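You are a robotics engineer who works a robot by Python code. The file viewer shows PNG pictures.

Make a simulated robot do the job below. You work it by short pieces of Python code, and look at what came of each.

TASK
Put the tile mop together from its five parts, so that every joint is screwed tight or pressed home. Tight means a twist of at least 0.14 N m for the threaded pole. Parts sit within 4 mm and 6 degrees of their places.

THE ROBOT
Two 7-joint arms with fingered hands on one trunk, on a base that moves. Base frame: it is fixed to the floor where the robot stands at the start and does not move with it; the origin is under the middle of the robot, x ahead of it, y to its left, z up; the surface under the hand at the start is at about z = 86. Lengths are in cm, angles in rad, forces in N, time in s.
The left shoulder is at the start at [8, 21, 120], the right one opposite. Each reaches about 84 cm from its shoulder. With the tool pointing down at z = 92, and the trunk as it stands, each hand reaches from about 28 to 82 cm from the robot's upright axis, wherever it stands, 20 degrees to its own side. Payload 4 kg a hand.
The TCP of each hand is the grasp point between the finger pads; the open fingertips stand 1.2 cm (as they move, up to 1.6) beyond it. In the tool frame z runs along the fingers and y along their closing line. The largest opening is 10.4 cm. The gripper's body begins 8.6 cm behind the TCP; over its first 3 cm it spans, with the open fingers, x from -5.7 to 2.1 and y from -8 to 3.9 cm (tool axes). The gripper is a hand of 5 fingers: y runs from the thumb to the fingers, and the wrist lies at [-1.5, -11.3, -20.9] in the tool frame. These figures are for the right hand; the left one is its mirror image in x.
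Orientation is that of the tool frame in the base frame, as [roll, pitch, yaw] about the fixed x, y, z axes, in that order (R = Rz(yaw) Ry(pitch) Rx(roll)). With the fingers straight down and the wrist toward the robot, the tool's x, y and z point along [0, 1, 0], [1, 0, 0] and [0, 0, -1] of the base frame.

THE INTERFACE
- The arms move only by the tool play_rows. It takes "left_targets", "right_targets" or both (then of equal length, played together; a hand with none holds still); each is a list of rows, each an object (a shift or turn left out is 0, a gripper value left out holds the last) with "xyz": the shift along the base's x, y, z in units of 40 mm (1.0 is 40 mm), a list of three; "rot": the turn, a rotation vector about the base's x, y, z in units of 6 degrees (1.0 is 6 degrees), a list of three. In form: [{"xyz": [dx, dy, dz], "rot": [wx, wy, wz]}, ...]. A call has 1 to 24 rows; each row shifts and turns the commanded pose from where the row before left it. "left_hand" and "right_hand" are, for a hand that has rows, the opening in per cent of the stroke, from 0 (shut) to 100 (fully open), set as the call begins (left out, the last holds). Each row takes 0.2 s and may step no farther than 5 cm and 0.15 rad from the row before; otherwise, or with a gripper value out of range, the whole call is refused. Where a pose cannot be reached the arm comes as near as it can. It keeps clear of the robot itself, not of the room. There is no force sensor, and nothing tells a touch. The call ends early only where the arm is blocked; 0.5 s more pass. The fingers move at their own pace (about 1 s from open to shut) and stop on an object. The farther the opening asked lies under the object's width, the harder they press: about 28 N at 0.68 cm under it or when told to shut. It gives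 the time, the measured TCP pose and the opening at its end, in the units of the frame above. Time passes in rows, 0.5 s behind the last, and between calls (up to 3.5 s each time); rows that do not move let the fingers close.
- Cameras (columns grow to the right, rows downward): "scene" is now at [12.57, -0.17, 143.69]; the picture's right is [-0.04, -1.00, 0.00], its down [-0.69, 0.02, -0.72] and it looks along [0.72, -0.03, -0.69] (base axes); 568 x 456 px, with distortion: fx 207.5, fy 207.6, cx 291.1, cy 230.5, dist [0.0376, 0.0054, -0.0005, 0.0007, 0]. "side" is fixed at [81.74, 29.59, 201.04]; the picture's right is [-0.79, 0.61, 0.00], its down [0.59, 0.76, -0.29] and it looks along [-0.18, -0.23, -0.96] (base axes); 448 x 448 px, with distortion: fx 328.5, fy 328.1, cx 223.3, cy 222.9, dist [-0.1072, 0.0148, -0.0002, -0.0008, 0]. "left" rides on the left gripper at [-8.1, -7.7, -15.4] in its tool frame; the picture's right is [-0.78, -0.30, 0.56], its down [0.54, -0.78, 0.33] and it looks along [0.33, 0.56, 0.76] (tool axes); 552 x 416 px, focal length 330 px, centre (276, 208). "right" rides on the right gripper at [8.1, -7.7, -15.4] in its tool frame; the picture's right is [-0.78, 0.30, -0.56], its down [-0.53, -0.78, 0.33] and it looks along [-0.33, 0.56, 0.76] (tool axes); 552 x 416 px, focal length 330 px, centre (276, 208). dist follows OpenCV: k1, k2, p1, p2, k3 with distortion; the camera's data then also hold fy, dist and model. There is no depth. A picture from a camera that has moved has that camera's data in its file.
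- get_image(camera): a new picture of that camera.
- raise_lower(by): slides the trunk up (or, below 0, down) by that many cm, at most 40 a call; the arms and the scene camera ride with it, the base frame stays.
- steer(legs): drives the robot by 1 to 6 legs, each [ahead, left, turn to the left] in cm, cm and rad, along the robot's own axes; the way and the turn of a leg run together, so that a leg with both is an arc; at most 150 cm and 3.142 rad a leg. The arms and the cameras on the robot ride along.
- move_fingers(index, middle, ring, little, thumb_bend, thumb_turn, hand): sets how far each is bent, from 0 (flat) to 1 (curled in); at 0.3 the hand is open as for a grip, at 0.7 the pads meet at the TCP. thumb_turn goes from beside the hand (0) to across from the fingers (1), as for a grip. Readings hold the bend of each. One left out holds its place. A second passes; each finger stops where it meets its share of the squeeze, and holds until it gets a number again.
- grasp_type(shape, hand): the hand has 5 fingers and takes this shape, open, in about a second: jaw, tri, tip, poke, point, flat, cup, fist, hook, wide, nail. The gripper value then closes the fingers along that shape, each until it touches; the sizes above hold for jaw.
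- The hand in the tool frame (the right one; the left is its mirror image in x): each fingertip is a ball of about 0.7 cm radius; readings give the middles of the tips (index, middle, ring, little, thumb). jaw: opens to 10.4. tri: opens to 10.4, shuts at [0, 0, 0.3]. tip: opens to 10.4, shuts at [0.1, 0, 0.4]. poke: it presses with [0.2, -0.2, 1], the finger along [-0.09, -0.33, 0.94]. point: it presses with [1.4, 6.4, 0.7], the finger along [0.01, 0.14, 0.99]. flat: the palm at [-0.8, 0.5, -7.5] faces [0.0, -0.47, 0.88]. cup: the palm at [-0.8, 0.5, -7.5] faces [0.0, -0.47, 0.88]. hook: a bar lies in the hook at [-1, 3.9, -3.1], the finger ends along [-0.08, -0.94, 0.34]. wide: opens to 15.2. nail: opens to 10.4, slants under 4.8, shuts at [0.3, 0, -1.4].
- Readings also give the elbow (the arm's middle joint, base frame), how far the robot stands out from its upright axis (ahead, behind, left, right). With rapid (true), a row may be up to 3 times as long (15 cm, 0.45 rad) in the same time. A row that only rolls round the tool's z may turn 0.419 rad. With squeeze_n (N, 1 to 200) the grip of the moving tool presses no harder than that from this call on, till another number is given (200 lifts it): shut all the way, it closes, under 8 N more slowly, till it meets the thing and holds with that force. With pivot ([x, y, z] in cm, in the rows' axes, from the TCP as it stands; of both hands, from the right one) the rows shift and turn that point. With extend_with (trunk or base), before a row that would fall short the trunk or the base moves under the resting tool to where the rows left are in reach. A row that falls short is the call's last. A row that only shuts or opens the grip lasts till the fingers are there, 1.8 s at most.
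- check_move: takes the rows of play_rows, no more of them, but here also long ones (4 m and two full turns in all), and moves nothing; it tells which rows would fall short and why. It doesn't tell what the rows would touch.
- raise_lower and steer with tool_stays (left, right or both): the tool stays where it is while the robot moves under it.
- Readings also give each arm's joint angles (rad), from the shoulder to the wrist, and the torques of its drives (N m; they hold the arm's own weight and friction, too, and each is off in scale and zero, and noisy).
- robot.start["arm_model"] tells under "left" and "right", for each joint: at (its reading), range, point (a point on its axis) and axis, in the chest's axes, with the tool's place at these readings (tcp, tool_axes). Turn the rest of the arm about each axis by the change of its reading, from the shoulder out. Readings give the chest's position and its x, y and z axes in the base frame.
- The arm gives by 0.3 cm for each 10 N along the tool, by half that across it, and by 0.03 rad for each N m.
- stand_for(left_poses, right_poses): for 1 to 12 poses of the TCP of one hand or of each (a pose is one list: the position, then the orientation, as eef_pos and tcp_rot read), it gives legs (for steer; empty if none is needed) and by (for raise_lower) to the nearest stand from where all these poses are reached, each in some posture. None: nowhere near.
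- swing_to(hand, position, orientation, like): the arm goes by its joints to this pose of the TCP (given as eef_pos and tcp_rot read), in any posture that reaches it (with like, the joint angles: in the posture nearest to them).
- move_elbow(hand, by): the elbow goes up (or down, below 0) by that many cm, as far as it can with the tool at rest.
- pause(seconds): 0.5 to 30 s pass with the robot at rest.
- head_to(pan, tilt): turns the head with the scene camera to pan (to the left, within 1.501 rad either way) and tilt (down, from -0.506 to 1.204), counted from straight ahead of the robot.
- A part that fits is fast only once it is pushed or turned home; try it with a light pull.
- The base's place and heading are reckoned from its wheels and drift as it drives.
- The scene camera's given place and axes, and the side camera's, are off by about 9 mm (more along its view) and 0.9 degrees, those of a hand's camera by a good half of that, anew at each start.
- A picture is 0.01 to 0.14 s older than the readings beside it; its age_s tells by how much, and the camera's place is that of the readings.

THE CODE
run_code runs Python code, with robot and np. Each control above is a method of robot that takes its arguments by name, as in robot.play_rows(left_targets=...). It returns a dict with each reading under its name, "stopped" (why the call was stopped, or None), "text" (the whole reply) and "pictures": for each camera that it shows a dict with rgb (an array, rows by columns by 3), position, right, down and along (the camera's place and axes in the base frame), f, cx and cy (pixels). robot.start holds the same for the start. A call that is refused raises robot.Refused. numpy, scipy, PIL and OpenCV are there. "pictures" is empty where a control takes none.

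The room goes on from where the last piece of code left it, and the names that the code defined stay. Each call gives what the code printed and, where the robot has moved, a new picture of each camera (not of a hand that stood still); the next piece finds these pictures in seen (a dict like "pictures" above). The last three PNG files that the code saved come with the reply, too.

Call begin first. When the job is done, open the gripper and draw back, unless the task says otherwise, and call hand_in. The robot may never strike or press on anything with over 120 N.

Request:
begin()

```text
The code runs in /workdir/runs/start0.
t: 0.0
left_eef_pos: [52.76, 29.61, 114.49]
left_tcp_rot: [3.141, 0.002, 1.571]
left_grip_width: 10.38
left_shape: jaw
left_bend: [0.3, 0.3, 0.3, 0.3, 0.3, 0.97]
left_fingertips: [[-0.57, 5.79, 0.29], [1.06, 5.98, 0.4], [2.81, 6.0, -0.05], [4.29, 5.68, -1.91], [0.05, -5.93, 0.23]]
left_joint angles: [0.66, 1.253, -0.461, 1.642, 0.73, -2.016, 0.246]
left_joint torques: [0.68, 13.13, 2.36, 1.42, -0.09, 0.73, 0.02]
left_elbow: [29.44, 38.84, 109.06]
right_eef_pos: [47.89, -12.46, 110.12]
right_tcp_rot: [-3.14, 0.001, 1.571]
right_grip_width: 10.36
right_shape: jaw
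right_bend: [0.3, 0.3, 0.3, 0.3, 0.3, 0.97]
right_fingertips: [[0.6, 5.83, 0.19], [-1.01, 5.94, 0.42], [-2.88, 5.96, -0.08], [-4.19, 5.72, -1.92], [0.03, -5.89, 0.18]]
right_joint angles: [-0.782, 1.126, 0.621, 1.925, -0.815, -2.014, -0.431]
right_joint torques: [-0.01, 11.41, -3.11, 0.08, 0.22, 0.85, -0.03]
right_elbow: [25.91, -1.64, 105.73]
trunk travel left (down, up): [-57.5, 26.5]
robot x, y, heading: [0.15, 0.03, 0.003]
stands out: [60.4, 27.0, 45.9, 30.0]
chest position: [0.4, 0.12, 120.03]
chest axes: [[1.0, 0.0, -0.0028], [0.0, 1.0, -0.0011], [0.0028, 0.0011, 1.0]]
head pan, tilt: [-0.037, 0.761]
at 0 s; pictures: scene, right, left, side
```

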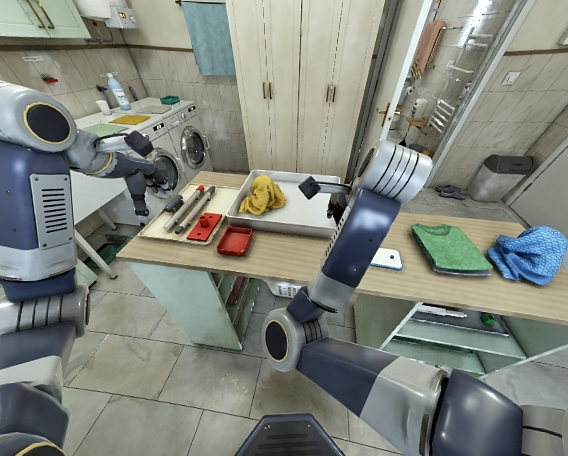

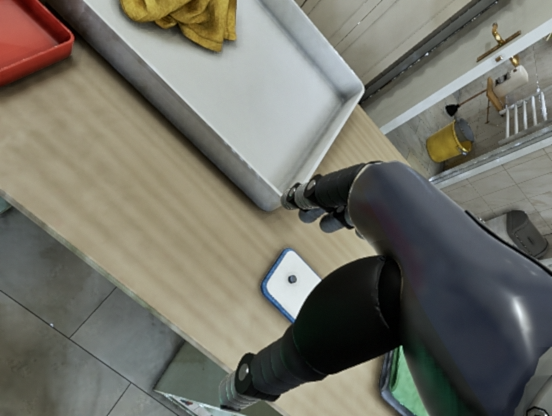

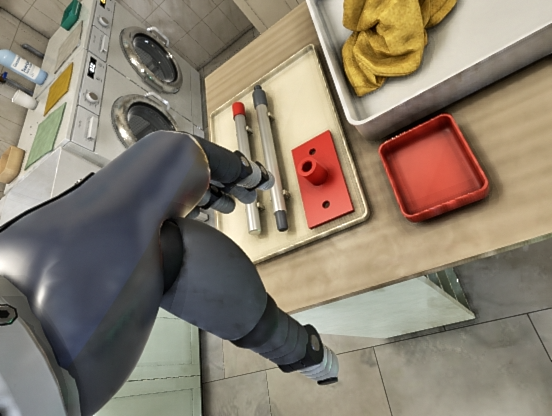

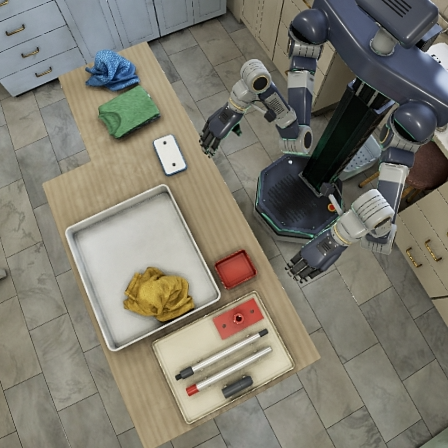

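```python
from PIL import Image
import cv2, json
print(robot.start.keys())
P=robot.start['pictures']
for k,v in P.items():
    print(k,{a:(b if a!='rgb' else b.shape) for a,b in v.items()})
def crop(p,box,s,name):
    im=Image.fromarray(p['rgb'] if isinstance(p,dict) else p).crop(box)
    im=im.resize((im.width*s,im.height*s),Image.BICUBIC); im.save(name)
crop(P['side'],(140,280,310,440),6,'a.png')
crop(P['left'],(190,60,390,270),5,'b.png')
crop(P['scene'],(120,160,280,270),6,'c.png')
print(robot.start['arm_model'])
```

```text
dict_keys(['stopped', 'text', 't', 'left_eef_pos', 'left_tcp_rot', 'left_grip_width', 'left_shape', 'left_bend', 'left_fingertips', 'left_joint angles', 'left_joint torques', 'left_elbow', 'right_eef_pos', 'right_tcp_rot', 'right_grip_width', 'right_shape', 'right_bend', 'right_fingertips', 'right_joint angles', 'right_joint torques', 'right_elbow', 'trunk travel left (down, up)', 'robot x, y, heading', 'stands out', 'chest position', 'chest axes', 'head pan, tilt', 'pictures', 'arm_model'])
scene {'position': array([ 12.57,  -0.17, 143.69]), 'right': array([-0.0367, -0.9993,  0.0012]), 'down': array([-0.6906,  0.0245, -0.7228]), 'along': array([ 0.7223, -0.0274, -0.691 ]), 'f': 207.5, 'cx': 291.1, 'cy': 230.5, 'fy': 207.6, 'dist': array([ 0.0376,  0.0054, -0.0005,  0.0007,  0.    ]), 'model': 'radial', 'age_s': 0.029, 'rgb': (456, 568, 3)}
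right {'position': array([ 40.1 ,  -4.24, 125.38]), 'right': array([ 0.2962, -0.7758,  0.5571]), 'down': array([-0.7773, -0.5348, -0.3314]), 'along': array([ 0.555 , -0.3348, -0.7614]), 'f': 329.5, 'cx': 276.0, 'cy': 208.0, 'age_s': 0.028, 'rgb': (416, 552, 3)}
left {'position': array([ 45.09,  21.55, 129.88]), 'right': array([-0.2975, -0.7764, -0.5556]), 'down': array([-0.7765,  0.5353, -0.3324]), 'along': array([ 0.5555,  0.3326, -0.7621]), 'f': 329.5, 'cx': 276.0, 'cy': 208.0, 'age_s': 0.024, 'rgb': (416, 552, 3)}
side {'position': array([ 81.74,  29.59, 201.04]), 'right': array([-0.7896,  0.6136,  0.    ]), 'down': array([ 0.5867,  0.7551, -0.2927]), 'along': array([-0.1796, -0.2311, -0.9562]), 'f': 328.5, 'cx': 223.3, 'cy': 222.9, 'fy': 328.1, 'dist': array([-0.1072,  0.0148, -0.0002, -0.0008,  0.    ]), 'model': 'radial', 'age_s': 0.034, 'rgb': (448, 448, 3)}
{'left': {'at': [0.66008, 1.25262, -0.46059, 1.64235, 0.73025, -2.01533, 0.24696], 'range': [[-1.8675, 1.8675], [-1.15192, 2.16421], [-2.56563, 2.56563], [0.03491, 2.56563], [-2.86234, 2.86234], [-2.00713, 2.00713], [-3.00197, 3.00197]], 'point': [[7.65, 20.86, 7.05], [7.67, 20.86, 0.05], [14.43, 26.11, -2.74], [29.22, 38.71, -10.95], [31.84, 35.44, -2.09], [40.75, 30.93, 15.7], [44.99, 30.93, 10.13]], 'axis': [[-0.0028, -0.0011, 1.0], [0.6131, -0.79, 0.0008], [-0.7512, -0.5827, 0.3102], [0.4405, -0.7925, -0.4218], [-0.4366, 0.2214, -0.872], [-0.195, -0.9695, -0.1485], [-0.6052, -0.0002, 0.7961]], 'slides': [False, False, False, False, False, False, False], 'tcp': [52.19, 29.43, -5.17], 'tool_axes': [[0.0005, 1.0, 0.0006], [1.0, -0.0005, 0.0042], [0.0042, 0.0006, -1.0]]}, 'right': {'at': [-0.78226, 1.12521, 0.62204, 1.9258, -0.81524, -2.01481, -0.4304], 'range': [[-1.8675, 1.8675], [-1.15192, 2.16421], [-2.56563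, 2.56563], [0.03491, 2.56563], [-2.86234, 2.86234], [-2.00713, 2.00713], [-3.00197, 3.00197]], 'point': [[7.65, -21.14, 7.01], [7.67, -21.14, 0.01], [13.44, -15.41, -3.85], [25.59, -1.7, -14.32], [27.71, -6.41, -5.98], [35.73, -14.12, 11.12], [39.97, -14.11, 5.55]], 'axis': [[0.0028, 0.0011, -1.0], [0.7049, -0.7093, 0.0011], [0.6413, 0.6365, -0.4285], [0.3962, -0.7529, -0.5255], [0.3933, -0.378, 0.8381], [-0.3322, -0.9084, -0.2538], [0.6052, 0.0011, -0.796]], 'slides': [False, False, False, False, False, False, False], 'tcp': [47.17, -12.59, -9.75], 'tool_axes': [[0.0, 1.0, 0.0014], [1.0, 0.0, 0.0043], [0.0043, 0.0014, -1.0]]}}
at 0 s; pictures: a.png, b.png, c.png
```

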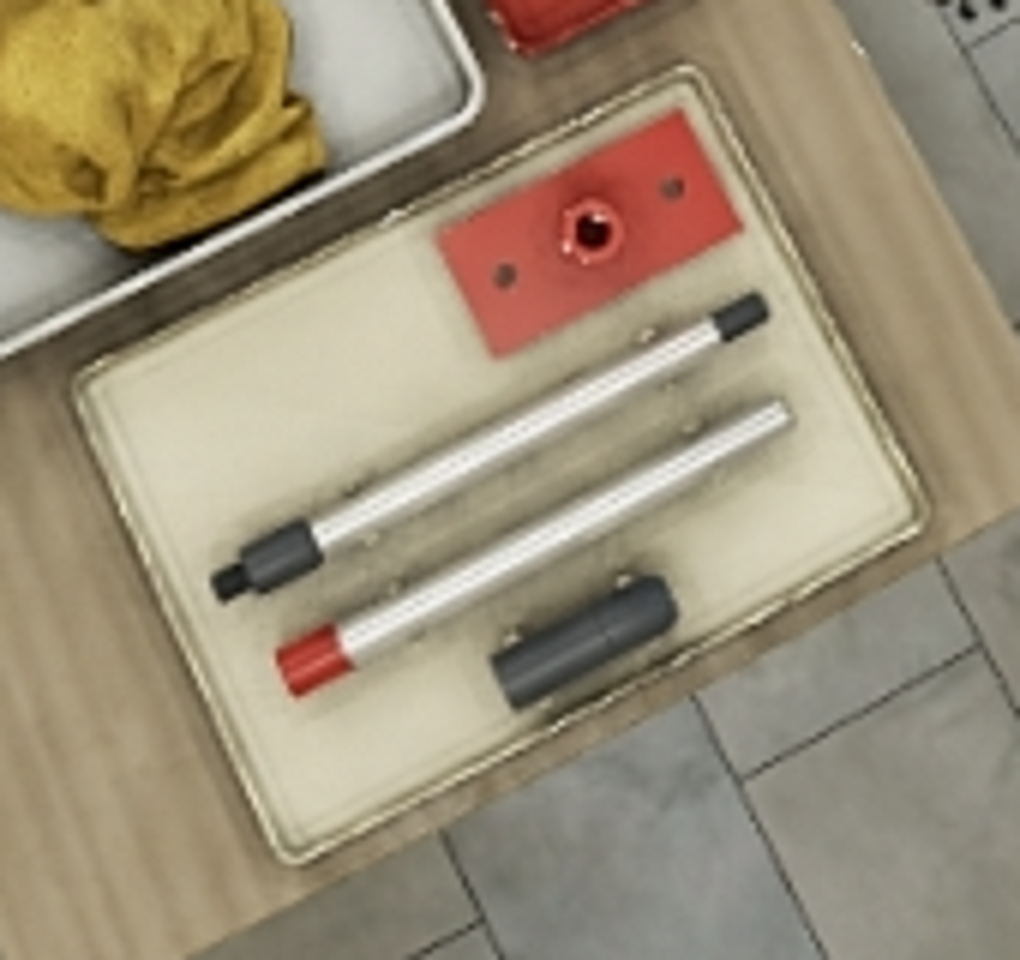

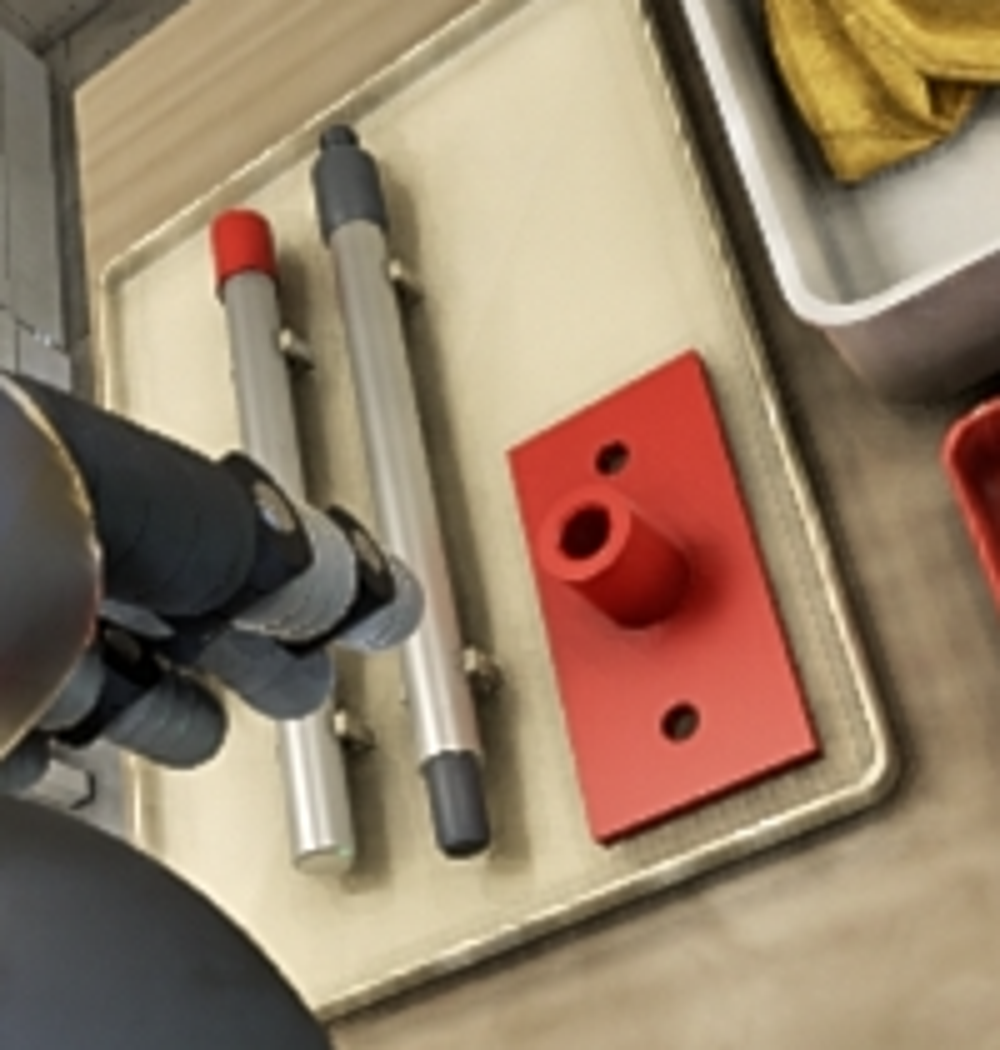

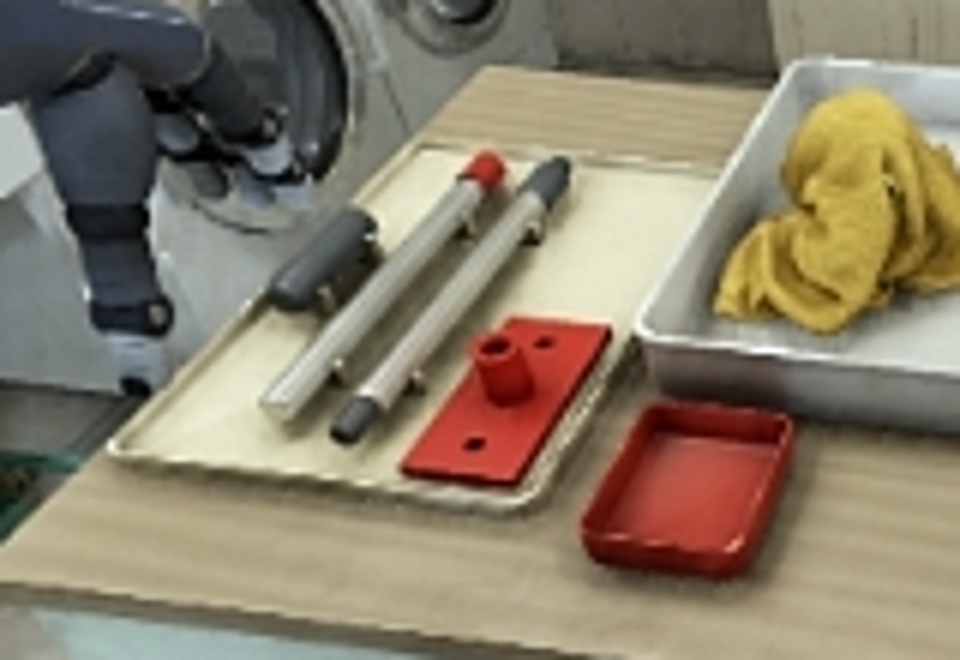

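```python
from scipy.spatial.transform import Rotation as Rot
def Kd(p):
    K=np.array([[p['f'],0,p['cx']],[0,p.get('fy',p['f']),p['cy']],[0,0,1.]])
    d=np.array(p.get('dist',np.zeros(5)),float)
    return K,d
def Rc(p): return np.array([p['right'],p['down'],p['along']]).T
def ray(p,uv):
    K,d=Kd(p)
    n=cv2.undistortPoints(np.array([[uv]],float),K,d)[0,0]
    v=Rc(p)@np.array([n[0],n[1],1.]); return np.array(p['position'],float),v/np.linalg.norm(v)
def onz(p,uv,z):
    o,v=ray(p,uv); return o+v*(z-o[2])/v[2]
def proj(p,X):
    K,d=Kd(p); X=np.atleast_2d(np.array(X,float))
    c=(X-p['position'])@Rc(p)
    return cv2.projectPoints(c.reshape(-1,1,3),np.zeros(3),np.zeros(3),K,d)[0].reshape(-1,2)
def tri(obs):
    A=np.zeros((3,3));b=np.zeros(3);rs=[ray(p,uv) for p,uv in obs]
    for o,v in rs:
        M=np.eye(3)-np.outer(v,v);A+=M;b+=M@o
    X=np.linalg.solve(A,b)
    return X,[round(float(np.linalg.norm(np.cross(X-o,v))),2) for o,v in rs]
np.set_printoptions(precision=2,suppress=True,linewidth=160)
S=lambda x,y:(P['side'],(140+x/6-.5,280+y/6-.5))
L=lambda x,y:(P['left'],(190+x/5-.5,60+y/5-.5))
C=lambda x,y:(P['scene'],(120+x/6-.5,160+y/6-.5))
for n,o in dict(sock=[S(592,231),L(585,532),C(494,348)],h1=[S(672,188),L(680,721),C(475,443)],h2=[S(505,275),L(612,458),C(544,342)],
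  c1=[S(682,108),L(820,748),C(518,476)],c2=[S(745,228),L(597,838),C(402,467)],c3=[S(495,358),L(510,453),C(507,318)],c4=[S(437,234),L(695,350),C(611,326)],
  lo_near=[S(765,305),L(462,842),C(343,433)],lo_far=[S(215,587),L(337,135),C(560,163)],up_near=[S(788,412),L(323,857),C(275,408)],up_far=[S(283,675),L(240,222),C(488,162)],
  g_near=[S(675,598),C(285,295)],g_far=[S(500,682),C(360,220)]).items():
    print(n,*tri(o))
crop(P['side'],(140,120,200,190),10,'a.png')
crop(P['right'],(240,230,340,330),8,'b.png')
crop(P['scene'],(350,230,420,290),10,'c.png')
```

```text
sock [76.86 31.76 90.7 ] [0.34, 0.44, 0.77]
h1 [71.67 32.68 86.98] [0.3, 0.46, 0.71]
h2 [81.99 30.75 86.88] [0.39, 0.46, 0.81]
c1 [68.43 29.35 86.95] [0.19, 0.51, 0.52]
c2 [69.87 36.84 86.71] [0.17, 0.51, 0.63]
c3 [85.16 34.03 86.66] [0.46, 0.53, 0.97]
c4 [83.67 26.55 86.87] [0.29, 0.47, 0.72]
lo_near [71.78 40.68 87.91] [0.17, 0.5, 0.61]
lo_far [104.4   34.42  87.77] [0.57, 0.43, 0.99]
up_near [74.44 45.88 87.77] [0.13, 0.55, 0.65]
up_far [104.16  40.1   87.95] [0.43, 0.56, 0.97]
g_near [85.34 49.54 88.7 ] [0.22, 0.22]
g_far [95.17 47.51 88.38] [0.57, 0.57]
at 0 s; pictures: a.png, b.png, c.png
```

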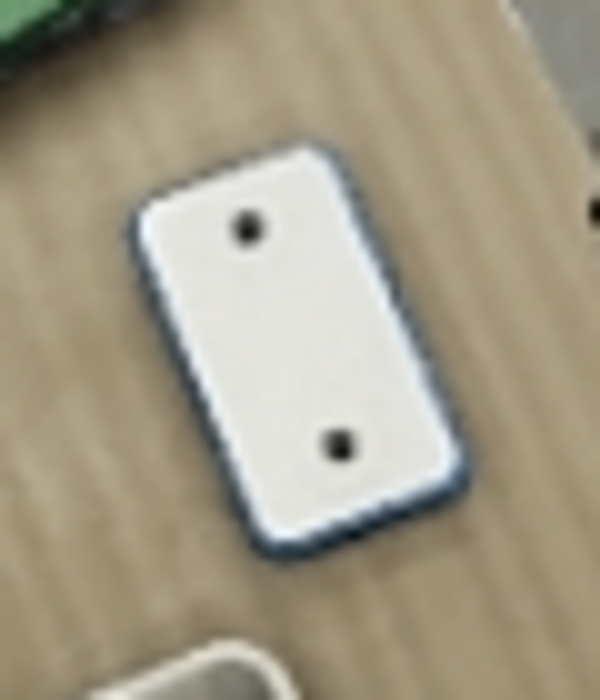

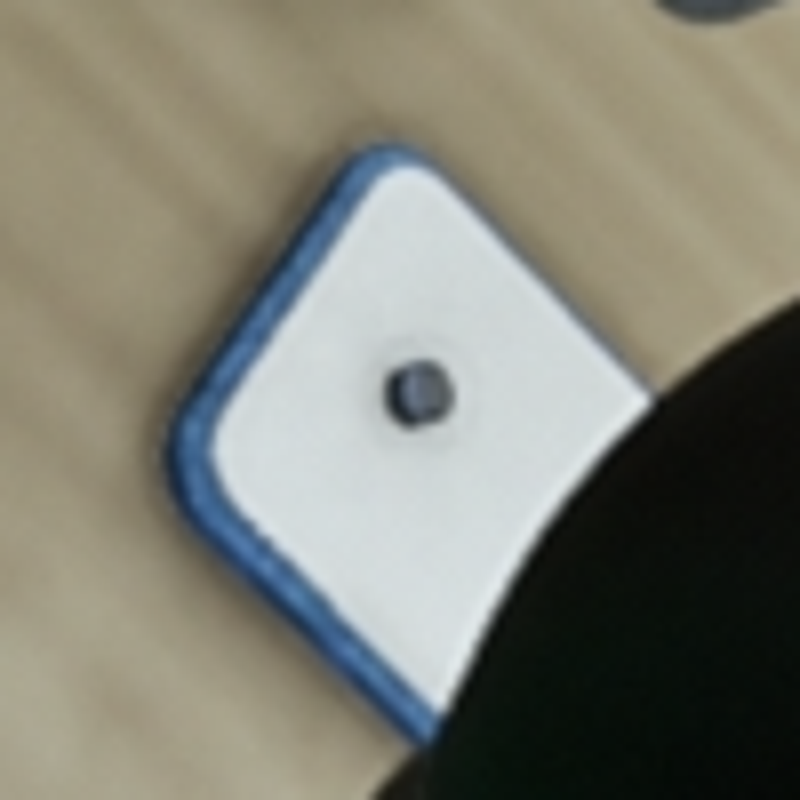

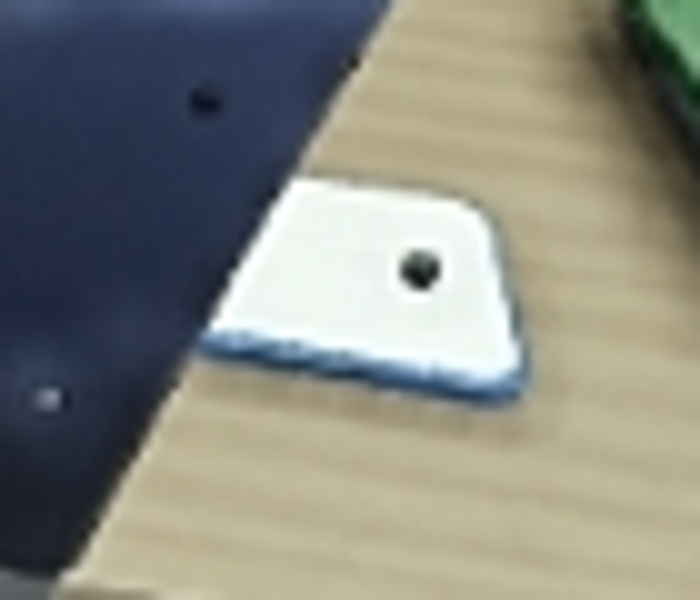

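```python
S2=lambda x,y:(P['side'],(140+x/10-.5,120+y/10-.5))
R2=lambda x,y:(P['right'],(240+x/8-.5,230+y/8-.5))
C2=lambda x,y:(P['scene'],(350+x/10-.5,230+y/10-.5))
print(tri([S2(338,445),R2(420,393)]),tri([S2(247,228),C2(420,270)]))
for n,uv in dict(t1=(320,357),t2=(147,42),t3=(143,447),t4=(43,183),tub1=(167,186),tub2=(220,297),tub3=(111,350),tub4=(66,230),dish1=(243,250),dish2=(257,274),dish3=(228,289),dish4=(215,264),gr1=(160,115),gr2=(115,139),tr1=(254,291),tr2=(295,367),tr3=(188,424),tr4=(152,343)).items():
    print(n,onz(P['side'],uv,86 if n[:3]!='tub' else 92))
# top view
def topview(p,x0,x1,y0,y1,z,s=10):
    xs=np.arange(x1,x0,-1/s);ys=np.arange(y1,y0,-1/s)
    Y,X=np.meshgrid(ys,xs)
    pts=np.stack([X.ravel(),Y.ravel(),np.full(X.size,z)],1)
    c=(pts-p['position'])@Rc(p); K,d=Kd(p)
    x=c[:,0]/c[:,2];y=c[:,1]/c[:,2];r2=x*x+y*y
    k=1+d[0]*r2+d[1]*r2**2
    xd=x*k+2*d[2]*x*y+d[3]*(r2+2*x*x);yd=y*k+d[2]*(r2+2*y*y)+2*d[3]*x*y
    u=(K[0,0]*xd+K[0,2]).reshape(X.shape).astype(np.float32);v=(K[1,1]*yd+K[1,2]).reshape(X.shape).astype(np.float32)
    return cv2.remap(p['rgb'],u,v,cv2.INTER_CUBIC)
def grid(im,x0,x1,y0,y1,s,step=10):
    im=im.copy()
    for x in np.arange(np.ceil(x0/step)*step,x1,step):
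        r=int(round((x1-x)*s)); cv2.line(im,(0,r),(im.shape[1],r),(0,255,255),1); cv2.putText(im,'%g'%x,(2,r-2),0,.45,(255,0,255),1)
    for y in np.arange(np.ceil(y0/step)*step,y1,step):
        c=int(round((y1-y)*s)); cv2.line(im,(c,0),(c,im.shape[0]),(0,255,255),1); cv2.putText(im,'%g'%y,(c+2,12),0,.45,(255,0,255),1)
    return im
Image.fromarray(grid(topview(P['side'],40,130,-80,70,86,7),40,130,-80,70,7)).save('a.png')
```

```text
(array([ 60.58, -29.44,  84.52]), [0.42, 0.42]) (array([ 58.3 , -38.09,  86.47]), [0.87, 0.87])
t1 [63.39 58.65 86.  ]
t2 [ 34.24 -88.92  86.  ]
t3 [126.1   45.11  86.  ]
t4 [106.12 -54.79  86.  ]
tub1 [ 68.75 -20.25  92.  ]
tub2 [77.65 22.58 92.  ]
tub3 [115.5   14.78  92.  ]
tub4 [106.74 -28.78  92.  ]
dish1 [60.8  14.12 86.  ]
dish2 [62.31 23.87 86.  ]
dish3 [73.56 21.72 86.  ]
dish4 [71.78 12.   86.  ]
gr1 [ 52.11 -51.25  86.  ]
gr2 [ 72.93 -53.25  86.  ]
tr1 [66.89 27.81 86.  ]
tr2 [72.01 55.75 86.  ]
tr3 [110.35  48.08  86.  ]
tr4 [104.86  20.42  86.  ]
at 0 s; pictures: a.png
```

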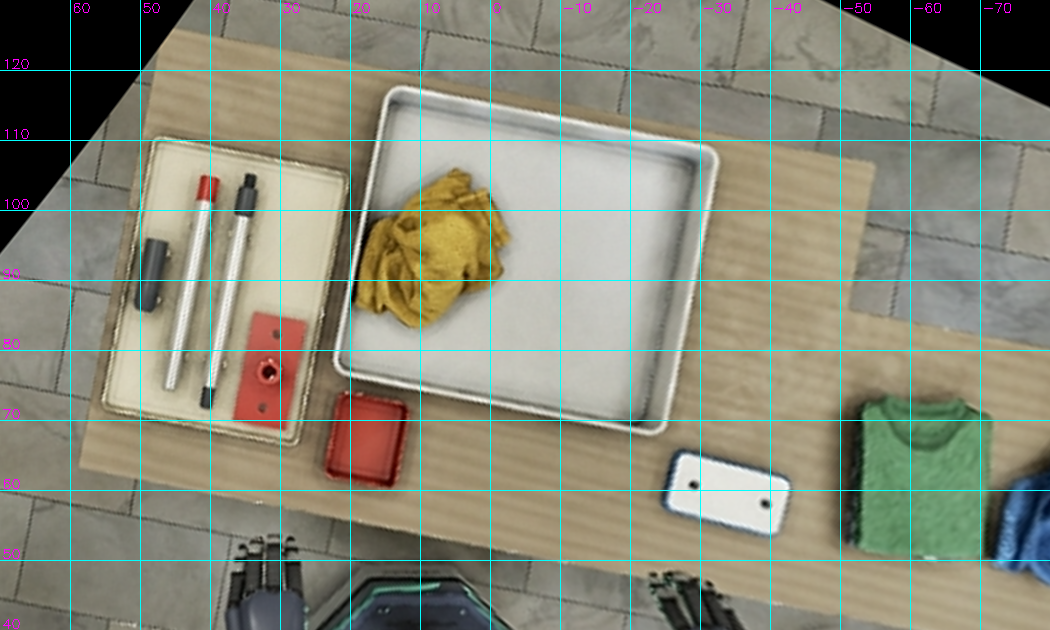

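```python
th=-0.195
U=np.array([np.cos(th),np.sin(th),0]);V=np.array([-np.sin(th),np.cos(th),0]);Z=np.array([0,0,1.])
uv_=lambda X:np.array([X@U,X@V,X[2]])
for n,uv in dict(a=(243,350),b=(187,342),c=(257,292),d=(356,340),e=(352,300)).items():
    X=onz(P['scene'],uv,0);print(n,X,uv_(X))
for n,uv in dict(a=(256,207),b=(275,237),c=(262,172),d=(285,153),e=(310,240)).items():
    X=onz(P['side'],uv,20);print('base',n,X)
crop(P['scene'],(80,230,568,456),2,'a.png')
AM=robot.start['arm_model']
def chest(r):
    return np.array(r['chest position'],float),np.array(r['chest axes'],float).T
def fk_c(h,q,full=False):
    m=AM[h];R=np.eye(3);t=np.zeros(3);pts=[];axs=[]
    for i in range(7):
        a=np.array(m['axis'][i]);a=a/np.linalg.norm(a);p=np.array(m['point'][i])
        pts.append(R@p+t);axs.append(R@a)
        Ri=Rot.from_rotvec(a*(q[i]-m['at'][i])).as_matrix()
        t=t+R@(p-Ri@p);R=R@Ri
    X=R@np.array(m['tcp'])+t;RR=R@np.array(m['tool_axes']).T
    return (X,RR,np.array(pts),np.array(axs)) if full else (X,RR)
r0=robot.start
for h in('left','right'):
    c,Rch=chest(r0);X,RR=fk_c(h,r0[h+'_joint angles']);print(c+Rch@X,Rch@RR)
print([m for m in dir(robot) if not m.startswith('_')])
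```

```text
a [56.72 27.9   0.  ] [50.24 38.36  0.  ]
b [63.01 63.8   0.  ] [49.45 74.8   0.  ]
c [95.88 22.63  0.  ] [89.68 40.78  0.  ]
d [ 59.96 -43.62   0.  ] [ 67.28 -31.18   0.  ]
e [ 86.99 -48.05   0.  ] [ 94.65 -30.29   0.  ]
base a [ 26.62 -10.11  20.  ]
base b [29.61 10.59 20.  ]
base c [  9.29 -25.31  20.  ]
base d [-10.56 -26.56  20.  ]
base e [14.86 24.36 20.  ]
[ 52.57  29.55 114.68] [[ 0.  1.  0.]
 [ 1. -0.  0.]
 [ 0.  0. -1.]]
[ 47.58 -12.47 110.21] [[-0.  1.  0.]
 [ 1.  0. -0.]
 [-0.  0. -1.]]
['Refused', 'start']
at 0 s; pictures: a.png
```

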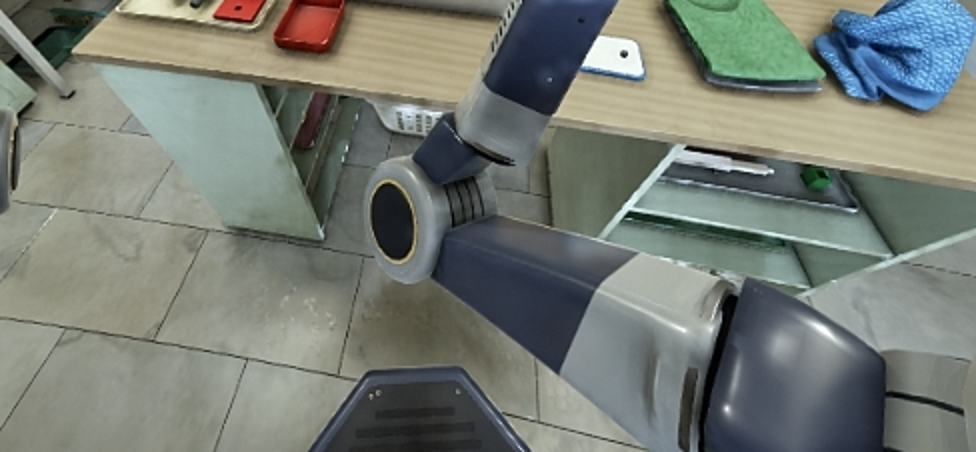

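```python
r=robot.head_to(pan=1.0,tilt=0.9)
print(r['text'])
p=robot.get_image(camera='scene')['pictures']['scene']
Image.fromarray(grid(topview(p,-60,140,-40,160,0,4),-60,140,-40,160,4,20)).save('a.png')
```

```text
t: 1.7
left_eef_pos: [52.78, 29.63, 114.5]
left_tcp_rot: [3.141, 0.002, 1.571]
left_grip_width: 10.38
left_shape: jaw
left_bend: [0.3, 0.3, 0.3, 0.3, 0.3, 0.97]
left_fingertips: [[-0.57, 5.79, 0.29], [1.06, 5.98, 0.4], [2.81, 6.0, -0.05], [4.29, 5.68, -1.91], [0.05, -5.93, 0.23]]
left_joint angles: [0.66, 1.253, -0.461, 1.641, 0.731, -2.016, 0.246]
left_joint torques: [0.37, 13.1, 2.41, 1.34, -0.08, 0.73, 0.02]
left_elbow: [29.44, 38.84, 109.06]
right_eef_pos: [47.87, -12.49, 110.12]
right_tcp_rot: [-3.14, 0.001, 1.571]
right_grip_width: 10.36
right_shape: jaw
right_bend: [0.3, 0.3, 0.3, 0.3, 0.3, 0.97]
right_fingertips: [[0.6, 5.83, 0.19], [-1.01, 5.94, 0.42], [-2.88, 5.96, -0.08], [-4.19, 5.72, -1.92], [0.03, -5.89, 0.18]]
right_joint angles: [-0.782, 1.126, 0.621, 1.925, -0.817, -2.016, -0.431]
right_joint torques: [0.0, 11.33, -3.1, 0.01, 0.22, 0.83, -0.02]
right_elbow: [25.91, -1.64, 105.73]
trunk travel left (down, up): [-57.5, 26.5]
robot x, y, heading: [0.15, 0.03, 0.003]
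stands out: [60.5, 27.0, 45.9, 30.0]
chest position: [0.4, 0.12, 120.03]
chest axes: [[1.0, 0.0, -0.0027], [0.0, 1.0, -0.0012], [0.0027, 0.0012, 1.0]]
head pan, tilt: [1.0, 0.902]
at 2 s; pictures: scene, side, a.png
```

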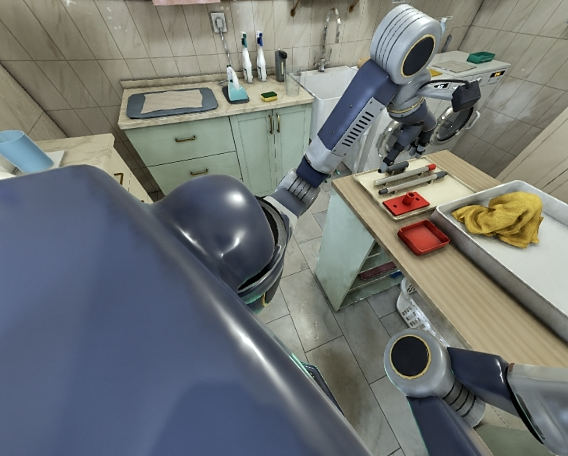

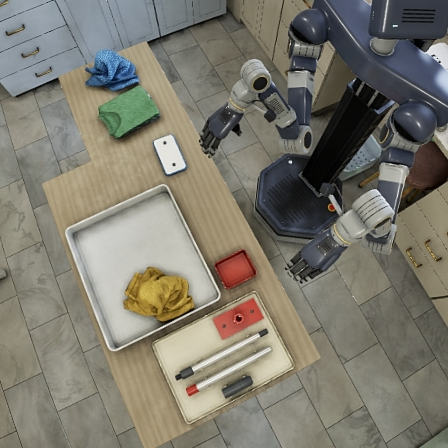

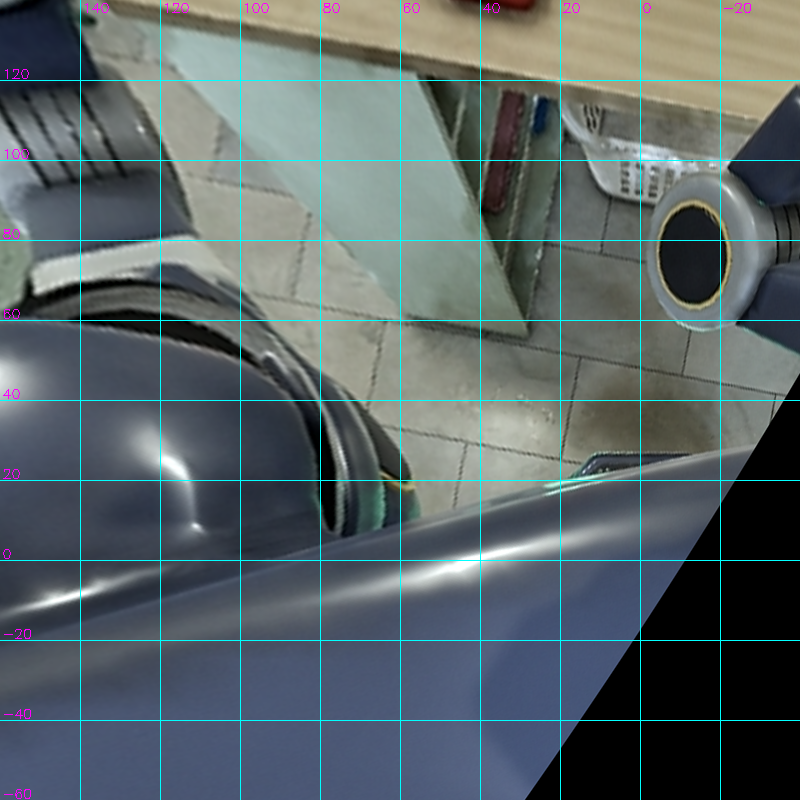

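```python
p=seen['scene'] if 'seen' in dir() else p
for uv in[(112,134),(112,148),(100,170)]:
    X=onz(p,uv,88);print(X,uv_(X))
for uv,z in[((396,213),88),((447,187),88),((400,260),0),((425,300),0),((410,185),45),((380,185),45),((345,175),30),((375,140),30)]:
    X=onz(P['side'],uv,z);print(uv,X,uv_(X))
crop(P['side'],(300,100,448,330),4,'a.png')
```

```text
[-11.16 142.91  88.  ] [-38.64 138.03  88.  ]
[-12.66 128.98  88.  ] [-37.41 124.08  88.  ]
[-18.54 112.94  88.  ] [-40.08 107.21  88.  ]
(396, 213) [ 6.96 38.97 88.  ] [-0.72 39.58 88.  ]
(447, 187) [-18.28  44.74  88.  ] [-26.6   40.35  88.  ]
(400, 260) [-30.06  70.03   0.  ] [-43.06  62.88   0.  ]
(425, 300) [-24.73  98.39   0.  ] [-43.32  91.73   0.  ]
(410, 185) [-39.68  36.53  45.  ] [-46.    28.15  45.  ]
(380, 185) [-26.05  26.25  45.  ] [-30.64  20.7   45.  ]
(345, 175) [-24.09   8.64  30.  ] [-25.3    3.81  30.  ]
(375, 140) [-56.09   3.28  30.  ] [-55.66  -7.65  30.  ]
at 2 s; pictures: a.png
```

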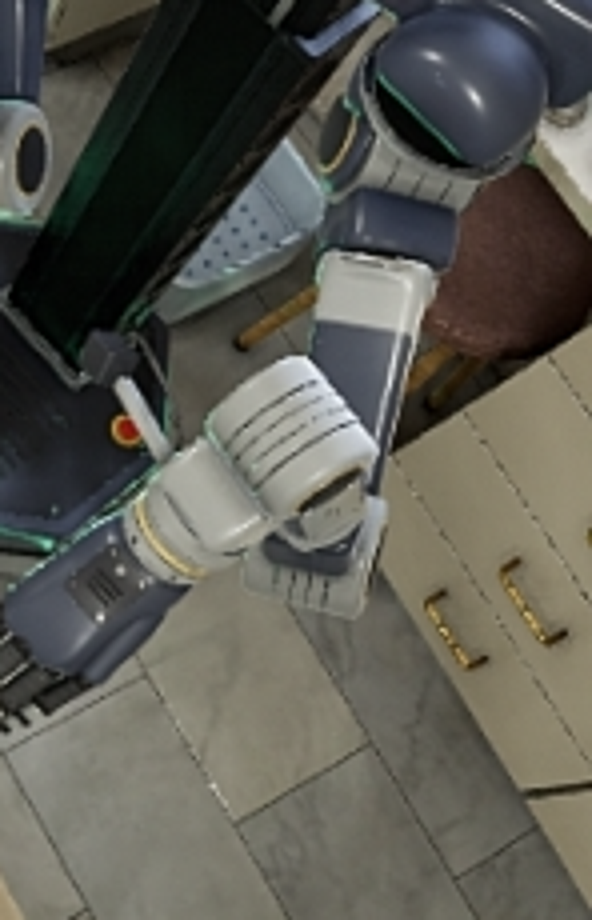

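```python
RT=np.array([U,V,Z])   # base->table
ST={}
def upd(r):
    ST['r']=r
    if r.get('stopped'): print('STOPPED:',r['stopped'])
    return r
def pose(h,r=None):
    r=r or ST['r']
    return RT@np.array(r[h+'_eef_pos'],float),RT@Rot.from_euler('xyz',r[h+'_tcp_rot']).as_matrix()
def Tpic(p):
    q=dict(p)
    for k in('position','right','down','along'): q[k]=RT@np.array(p[k],float)
    return q
def show(hs=('left','right')):
    r=ST['r']
    for h in hs:
        X,R=pose(h)
        print(h,'pos',X,'x',R[:,0],'y',R[:,1],'z',R[:,2],'w',r[h+'_grip_width'],'\n   q',r[h+'_joint angles'],'tq',r[h+'_joint torques'],'elb',RT@np.array(r[h+'_elbow']),'bend',r[h+'_bend'])
    print('t',r['t'],'chest',RT@np.array(r['chest position']),'hd',r['robot x, y, heading'][2]-th)
upd(robot.head_to(pan=0.0,tilt=0.8))
r=upd(robot.steer(legs=[[11,-1,-0.198],[0,32,0]]))
show(); print(r['robot x, y, heading'])
```

```text
left pos [ 63.92  61.22 114.38] x [-0.  1. -0.] y [ 1.  0. -0.] z [-0. -0. -1.] w 10.38 
   q [0.661, 1.253, -0.459, 1.639, 0.731, -2.014, 0.246] tq [-0.11, 12.87, 2.23, 1.26, -0.1, 0.72, 0.1] elb [ 40.64  70.15 108.93] bend [0.3, 0.3, 0.3, 0.3, 0.3, 0.97]
right pos [ 58.98  19.21 110.03] x [-0.  1. -0.] y [ 1.  0. -0.] z [-0. -0. -1.] w 10.36 
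   q [-0.782, 1.126, 0.621, 1.923, -0.817, -2.016, -0.429] tq [0.39, 10.99, -3.01, 0.08, 0.26, 0.85, -0.07] elb [ 37.09  30.01 105.48] bend [0.3, 0.3, 0.3, 0.3, 0.3, 0.97]
t 7.0 chest [ 11.51  31.62 119.87] hd 0.0040000000000000036
[16.67, 28.6, -0.191]
at 7 s; pictures: scene, right, left, side
```

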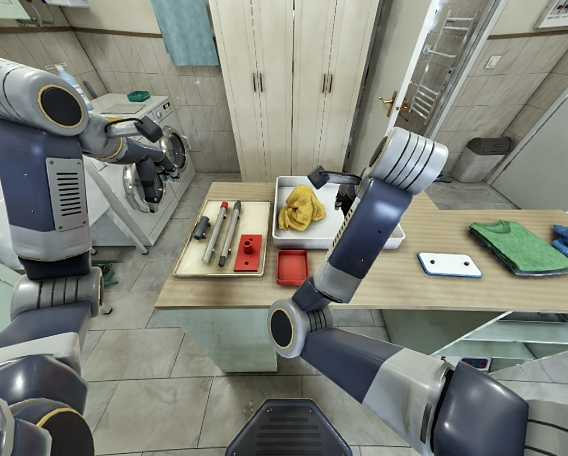

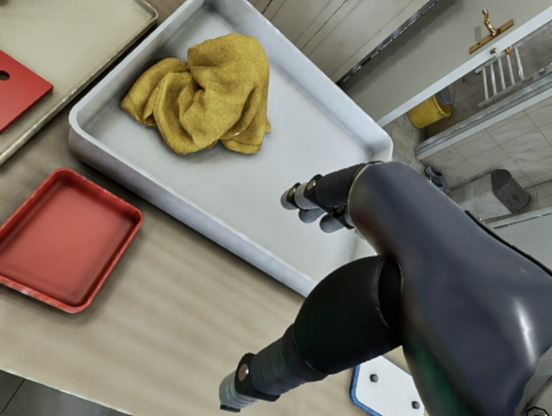

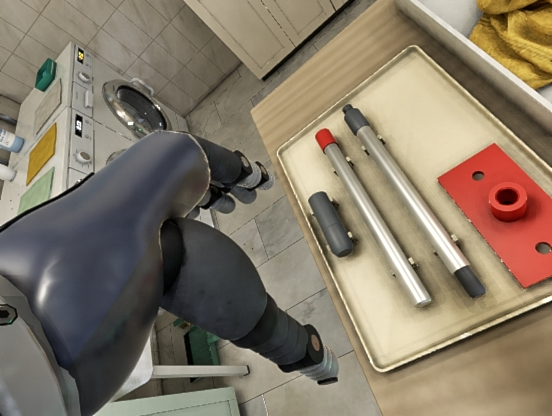

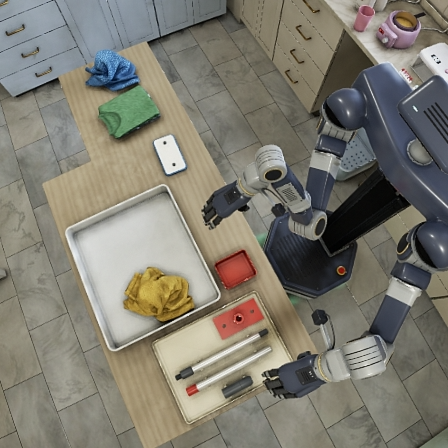

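```python
from scipy.optimize import least_squares
def rv(v): return Rot.from_rotvec(np.array(v,float)).as_matrix()
def Rz(d): return rv([0,0,np.radians(d)])
def Ry(d): return rv([0,np.radians(d),0])
def Rx(d): return rv([np.radians(d),0,0])
RD=np.array([[0,1,0],[1,0,0],[0,0,-1.]]).T
def rows_for(X0,R0,X1,R1,step=3.0,astep=0.12,n=None):
    d=RT.T@(np.array(X1,float)-X0); w=RT.T@Rot.from_matrix(R1@R0.T).as_rotvec()
    if n is None: n=max(1,int(np.ceil(max(np.linalg.norm(d)/step,np.linalg.norm(w)/astep))))
    return [dict(xyz=(d/n/4).tolist(),rot=(w/n/np.radians(6)).tolist()) for _ in range(n)]
def play(h,rows,**kw):
    r=None
    for i in range(0,len(rows),24):
        r=upd(robot.play_rows(**{h+'_targets':rows[i:i+24]},**kw))
        if r['stopped']: break
    return r
def move(h,X=None,R=None,step=3.0,astep=0.12,**kw):
    X0,R0=pose(h)
    X=X0 if X is None else np.array(X,float); R=R0 if R is None else R
    r=play(h,rows_for(X0,R0,X,R,step,astep),**kw)
    X1,R1=pose(h)
    e=np.linalg.norm(X1-X);a=np.degrees(np.linalg.norm(Rot.from_matrix(R1@R.T).as_rotvec()))
    if e>0.3 or a>1.0: print('move err',h,X1-X,round(a,2))
    return r
def rel(h,d,w=(0,0,0),step=3.0,astep=0.12,**kw):
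    return play(h,rows_for(np.zeros(3),np.eye(3),np.array(d,float),rv(np.radians(w)),step,astep),**kw)
def chk(h,X,R):
    X0,R0=pose(h)
    return robot.check_move(**{h+'_targets':rows_for(X0,R0,np.array(X,float),R,4.5,0.14)[:24]})['text']
def chestT():
    c,R=chest(ST['r']); return RT@c,RT@R
def fk(h,q,ch=None):
    c,Rh=ch or chestT(); X,R,pts,ax=fk_c(h,q,True)
    return c+Rh@X,Rh@R,pts@Rh.T+c
def ik(h,X,R,q0=None,ch=None,wq=0.02,mar=0.05):
    lim=np.array(AM[h]['range']); q0=np.array(ST['r'][h+'_joint angles'] if q0 is None else q0,float)
    q0=np.clip(q0,lim[:,0]+mar+1e-3,lim[:,1]-mar-1e-3); ch=ch or chestT()
    def f(q):
        x,r,_=fk(h,q,ch)
        return np.r_[x-X,20*Rot.from_matrix(r@R.T).as_rotvec(),wq*(q-q0)]
    s=least_squares(f,q0,bounds=(lim[:,0]+mar,lim[:,1]-mar),max_nfev=60)
    return s.x,np.linalg.norm(s.fun[:6])
def iks(h,X,R,n=12,ch=None,seed=0):
    rng=np.random.default_rng(seed);lim=np.array(AM[h]['range']);out=[]
    for i in range(n):
        q,e=ik(h,np.array(X,float),R,rng.uniform(lim[:,0],lim[:,1])*0.7,ch)
        if e<0.3: out.append(q)
    return out
PICS={}
def snap(cam,name=None):
    r=robot.get_image(camera=cam); p=Tpic(r['pictures'][cam])
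    if cam in('left','right'): p['X'],p['R']=pose(cam)
    p['cam']=cam
    if name: PICS[name]=p
    return p
snap('left','L0');snap('right','R0');snap('scene','S0')
move('left',[72,63,104],RD); show(['left']); snap('left','L1')
crop(PICS['L1'],(276,0,552,416),3,'a.png')
```

```text
left pos [ 71.85  63.11 103.9 ] x [-0.  1.  0.] y [ 1.  0. -0.] z [-0. -0. -1.] w 10.38 
   q [0.705, 1.115, -0.674, 1.407, 0.679, -1.602, 0.154] tq [0.75, 13.99, 3.22, 3.29, 0.01, 0.68, 0.05] elb [ 38.62  70.36 105.45] bend [0.3, 0.3, 0.3, 0.3, 0.3, 0.97]
t 8.9 chest [ 11.54  31.4  120.03] hd 0.0040000000000000036
at 9 s; pictures: scene, left, side, a.png
```

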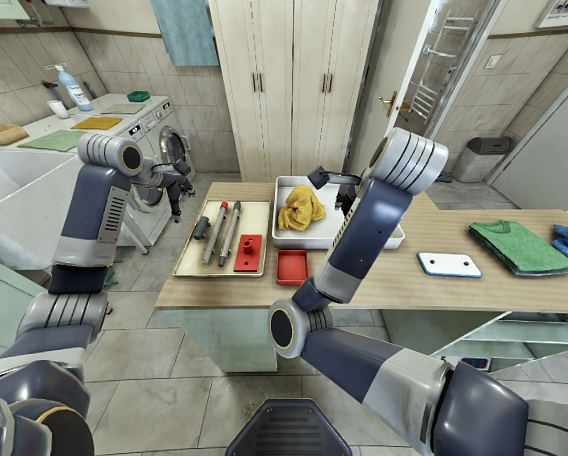

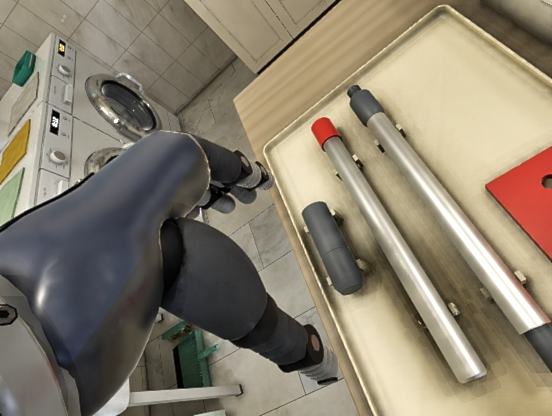

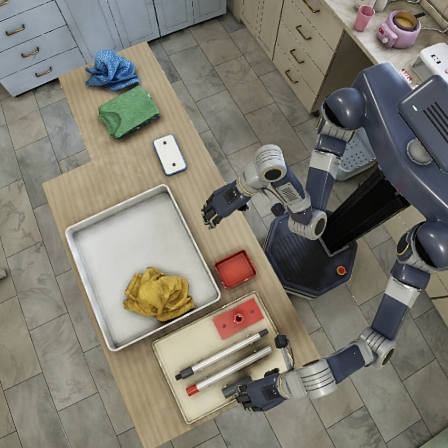

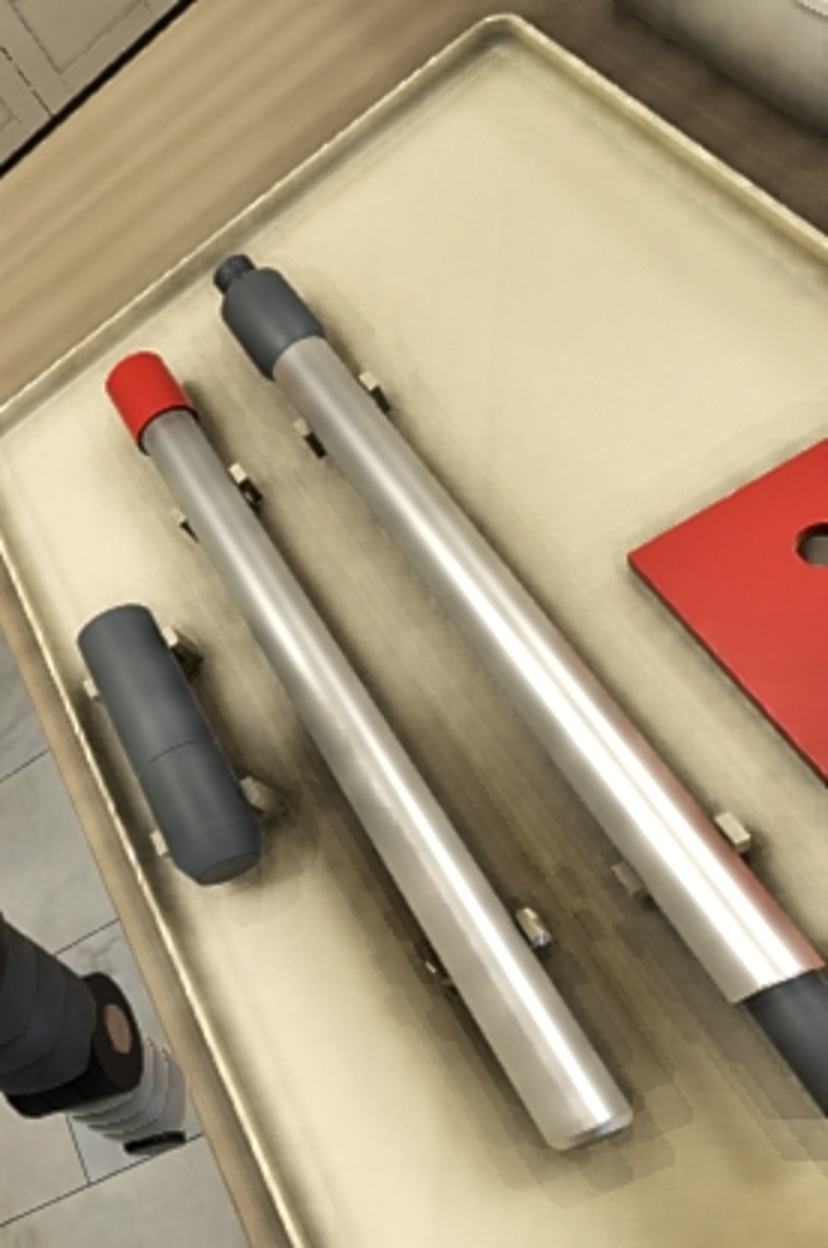

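```python
CAM={}
for h,nm in(('left','L0'),('right','R0')):
    p=PICS[nm]; CAM[h]=(p['R'].T@(p['position']-p['X']),p['R'].T@Rc(p)); print(CAM[h][0],'\n',np.round(CAM[h][1],3).tolist())
def lookX(h,T,dist,R,uv):
    c,Rcam=CAM[h]; d=Rcam@np.array([(uv[0]-276)/329.5,(uv[1]-208)/329.5,1]); d/=np.linalg.norm(d)
    return np.array(T,float)-R@(c+d*dist)
PL=np.array([69.3,46,87.5])
cands=[(RD,30,(410,170)),(Rz(-30)@RD,30,(400,130)),(Rz(-60)@RD,32,(400,150)),(Rz(35)@RD,32,(400,150)),(Rz(70)@RD,34,(400,130)),(Ry(-25)@RD,32,(420,200)),(Rx(-25)@RD,32,(380,100)),(Rz(-40)@Ry(-30)@RD,32,(420,220))]
q=None
for R,d,uv in cands:
    X=lookX('left',PL,d,R,uv); q,e=ik('left',X,R,q); print(X,q,round(e,2))
```

```text
[ -7.91  -7.72 -15.45] 
 [[-0.777, 0.536, 0.331], [-0.298, -0.775, 0.557], [0.555, 0.334, 0.762]]
[  8.04  -7.63 -15.55] 
 [[-0.777, -0.533, -0.335], [0.295, -0.778, 0.554], [-0.556, 0.332, 0.762]]
[62.52 55.2  98.28] [ 0.77  0.79 -0.82  1.87  0.51 -1.71  0.34] 0.0
[66.24 59.69 96.5 ] [ 0.89  0.92 -0.82  1.52  0.98 -1.5  -0.34] 0.0
[72.85 58.96 99.01] [ 0.62  1.22 -0.7   0.9   1.27 -1.59 -0.99] 0.0
[56.08 48.41 99.01] [-0.68  0.59  0.42  2.03 -0.78 -1.96  0.35] 0.0
[55.26 38.56 99.76] [-1.18  0.95  0.76  1.6  -1.47 -1.96  1.  ] 0.0
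[58.65 54.54 97.72] [-0.81  0.13  1.04  2.25  0.15 -1.27 -0.26] 0.0
[56.14 59.21 90.9 ] [-0.16  0.45  0.93  1.86  0.38 -1.87 -0.45] 0.0
[66.07 58.62 97.95] [ 0.06  0.64  0.72  1.58  0.76 -1.77 -1.14] 0.0
at 9 s; pictures: none, as the robot has not moved
```

```python
cands=[(RD,33,(410,170)),(Rz(-30)@RD,34,(400,130)),(Rz(-60)@RD,33,(400,150)),(Rz(-40)@Ry(-30)@RD,34,(420,220)),(Ry(-25)@RD,34,(420,200)),(Rz(25)@Ry(-10)@RD,33,(400,150))]
ims=[]
for i,(R,d,uv) in enumerate(cands):
    X=lookX('left',PL,d,R,uv); r=move('left',X,R)
    if r['stopped']: break
    p=snap('left','LC%d'%i); ims.append(p['rgb']); print(i,X,ST['r']['left_joint angles'])
Image.fromarray(np.vstack([np.hstack(ims[:3]),np.hstack(ims[3:6])])).save('a.png')
```

```text
move err left [-0.24  0.03  0.18] 0.34
0 [ 61.07  55.33 100.9 ] [0.775, 0.86, -0.791, 1.943, 0.578, -1.81, 0.386]
move err left [ 0.18 -0.28 -0.  ] 0.19
1 [64.42 61.12 99.76] [0.887, 0.939, -0.716, 1.592, 0.986, -1.634, -0.33]
2 [72.63 59.45 99.85] [0.621, 1.218, -0.667, 0.92, 1.25, -1.623, -0.984]
move err left [-0.34  0.07  0.32] 0.42
3 [64.86 59.61 99.2 ] [0.99, 0.592, -0.518, 1.637, 1.288, -1.398, -0.845]
4 [57.14 54.58 99.03] [0.855, 0.093, -0.689, 2.314, 0.182, -1.307, -0.072]
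move err left [ 0.08 -0.21 -0.25] 0.39
5 [54.38 49.65 97.93] [0.412, 0.433, -0.869, 2.239, -0.328, -1.967, 0.717]
at 19 s; pictures: scene, left, side, a.png
```

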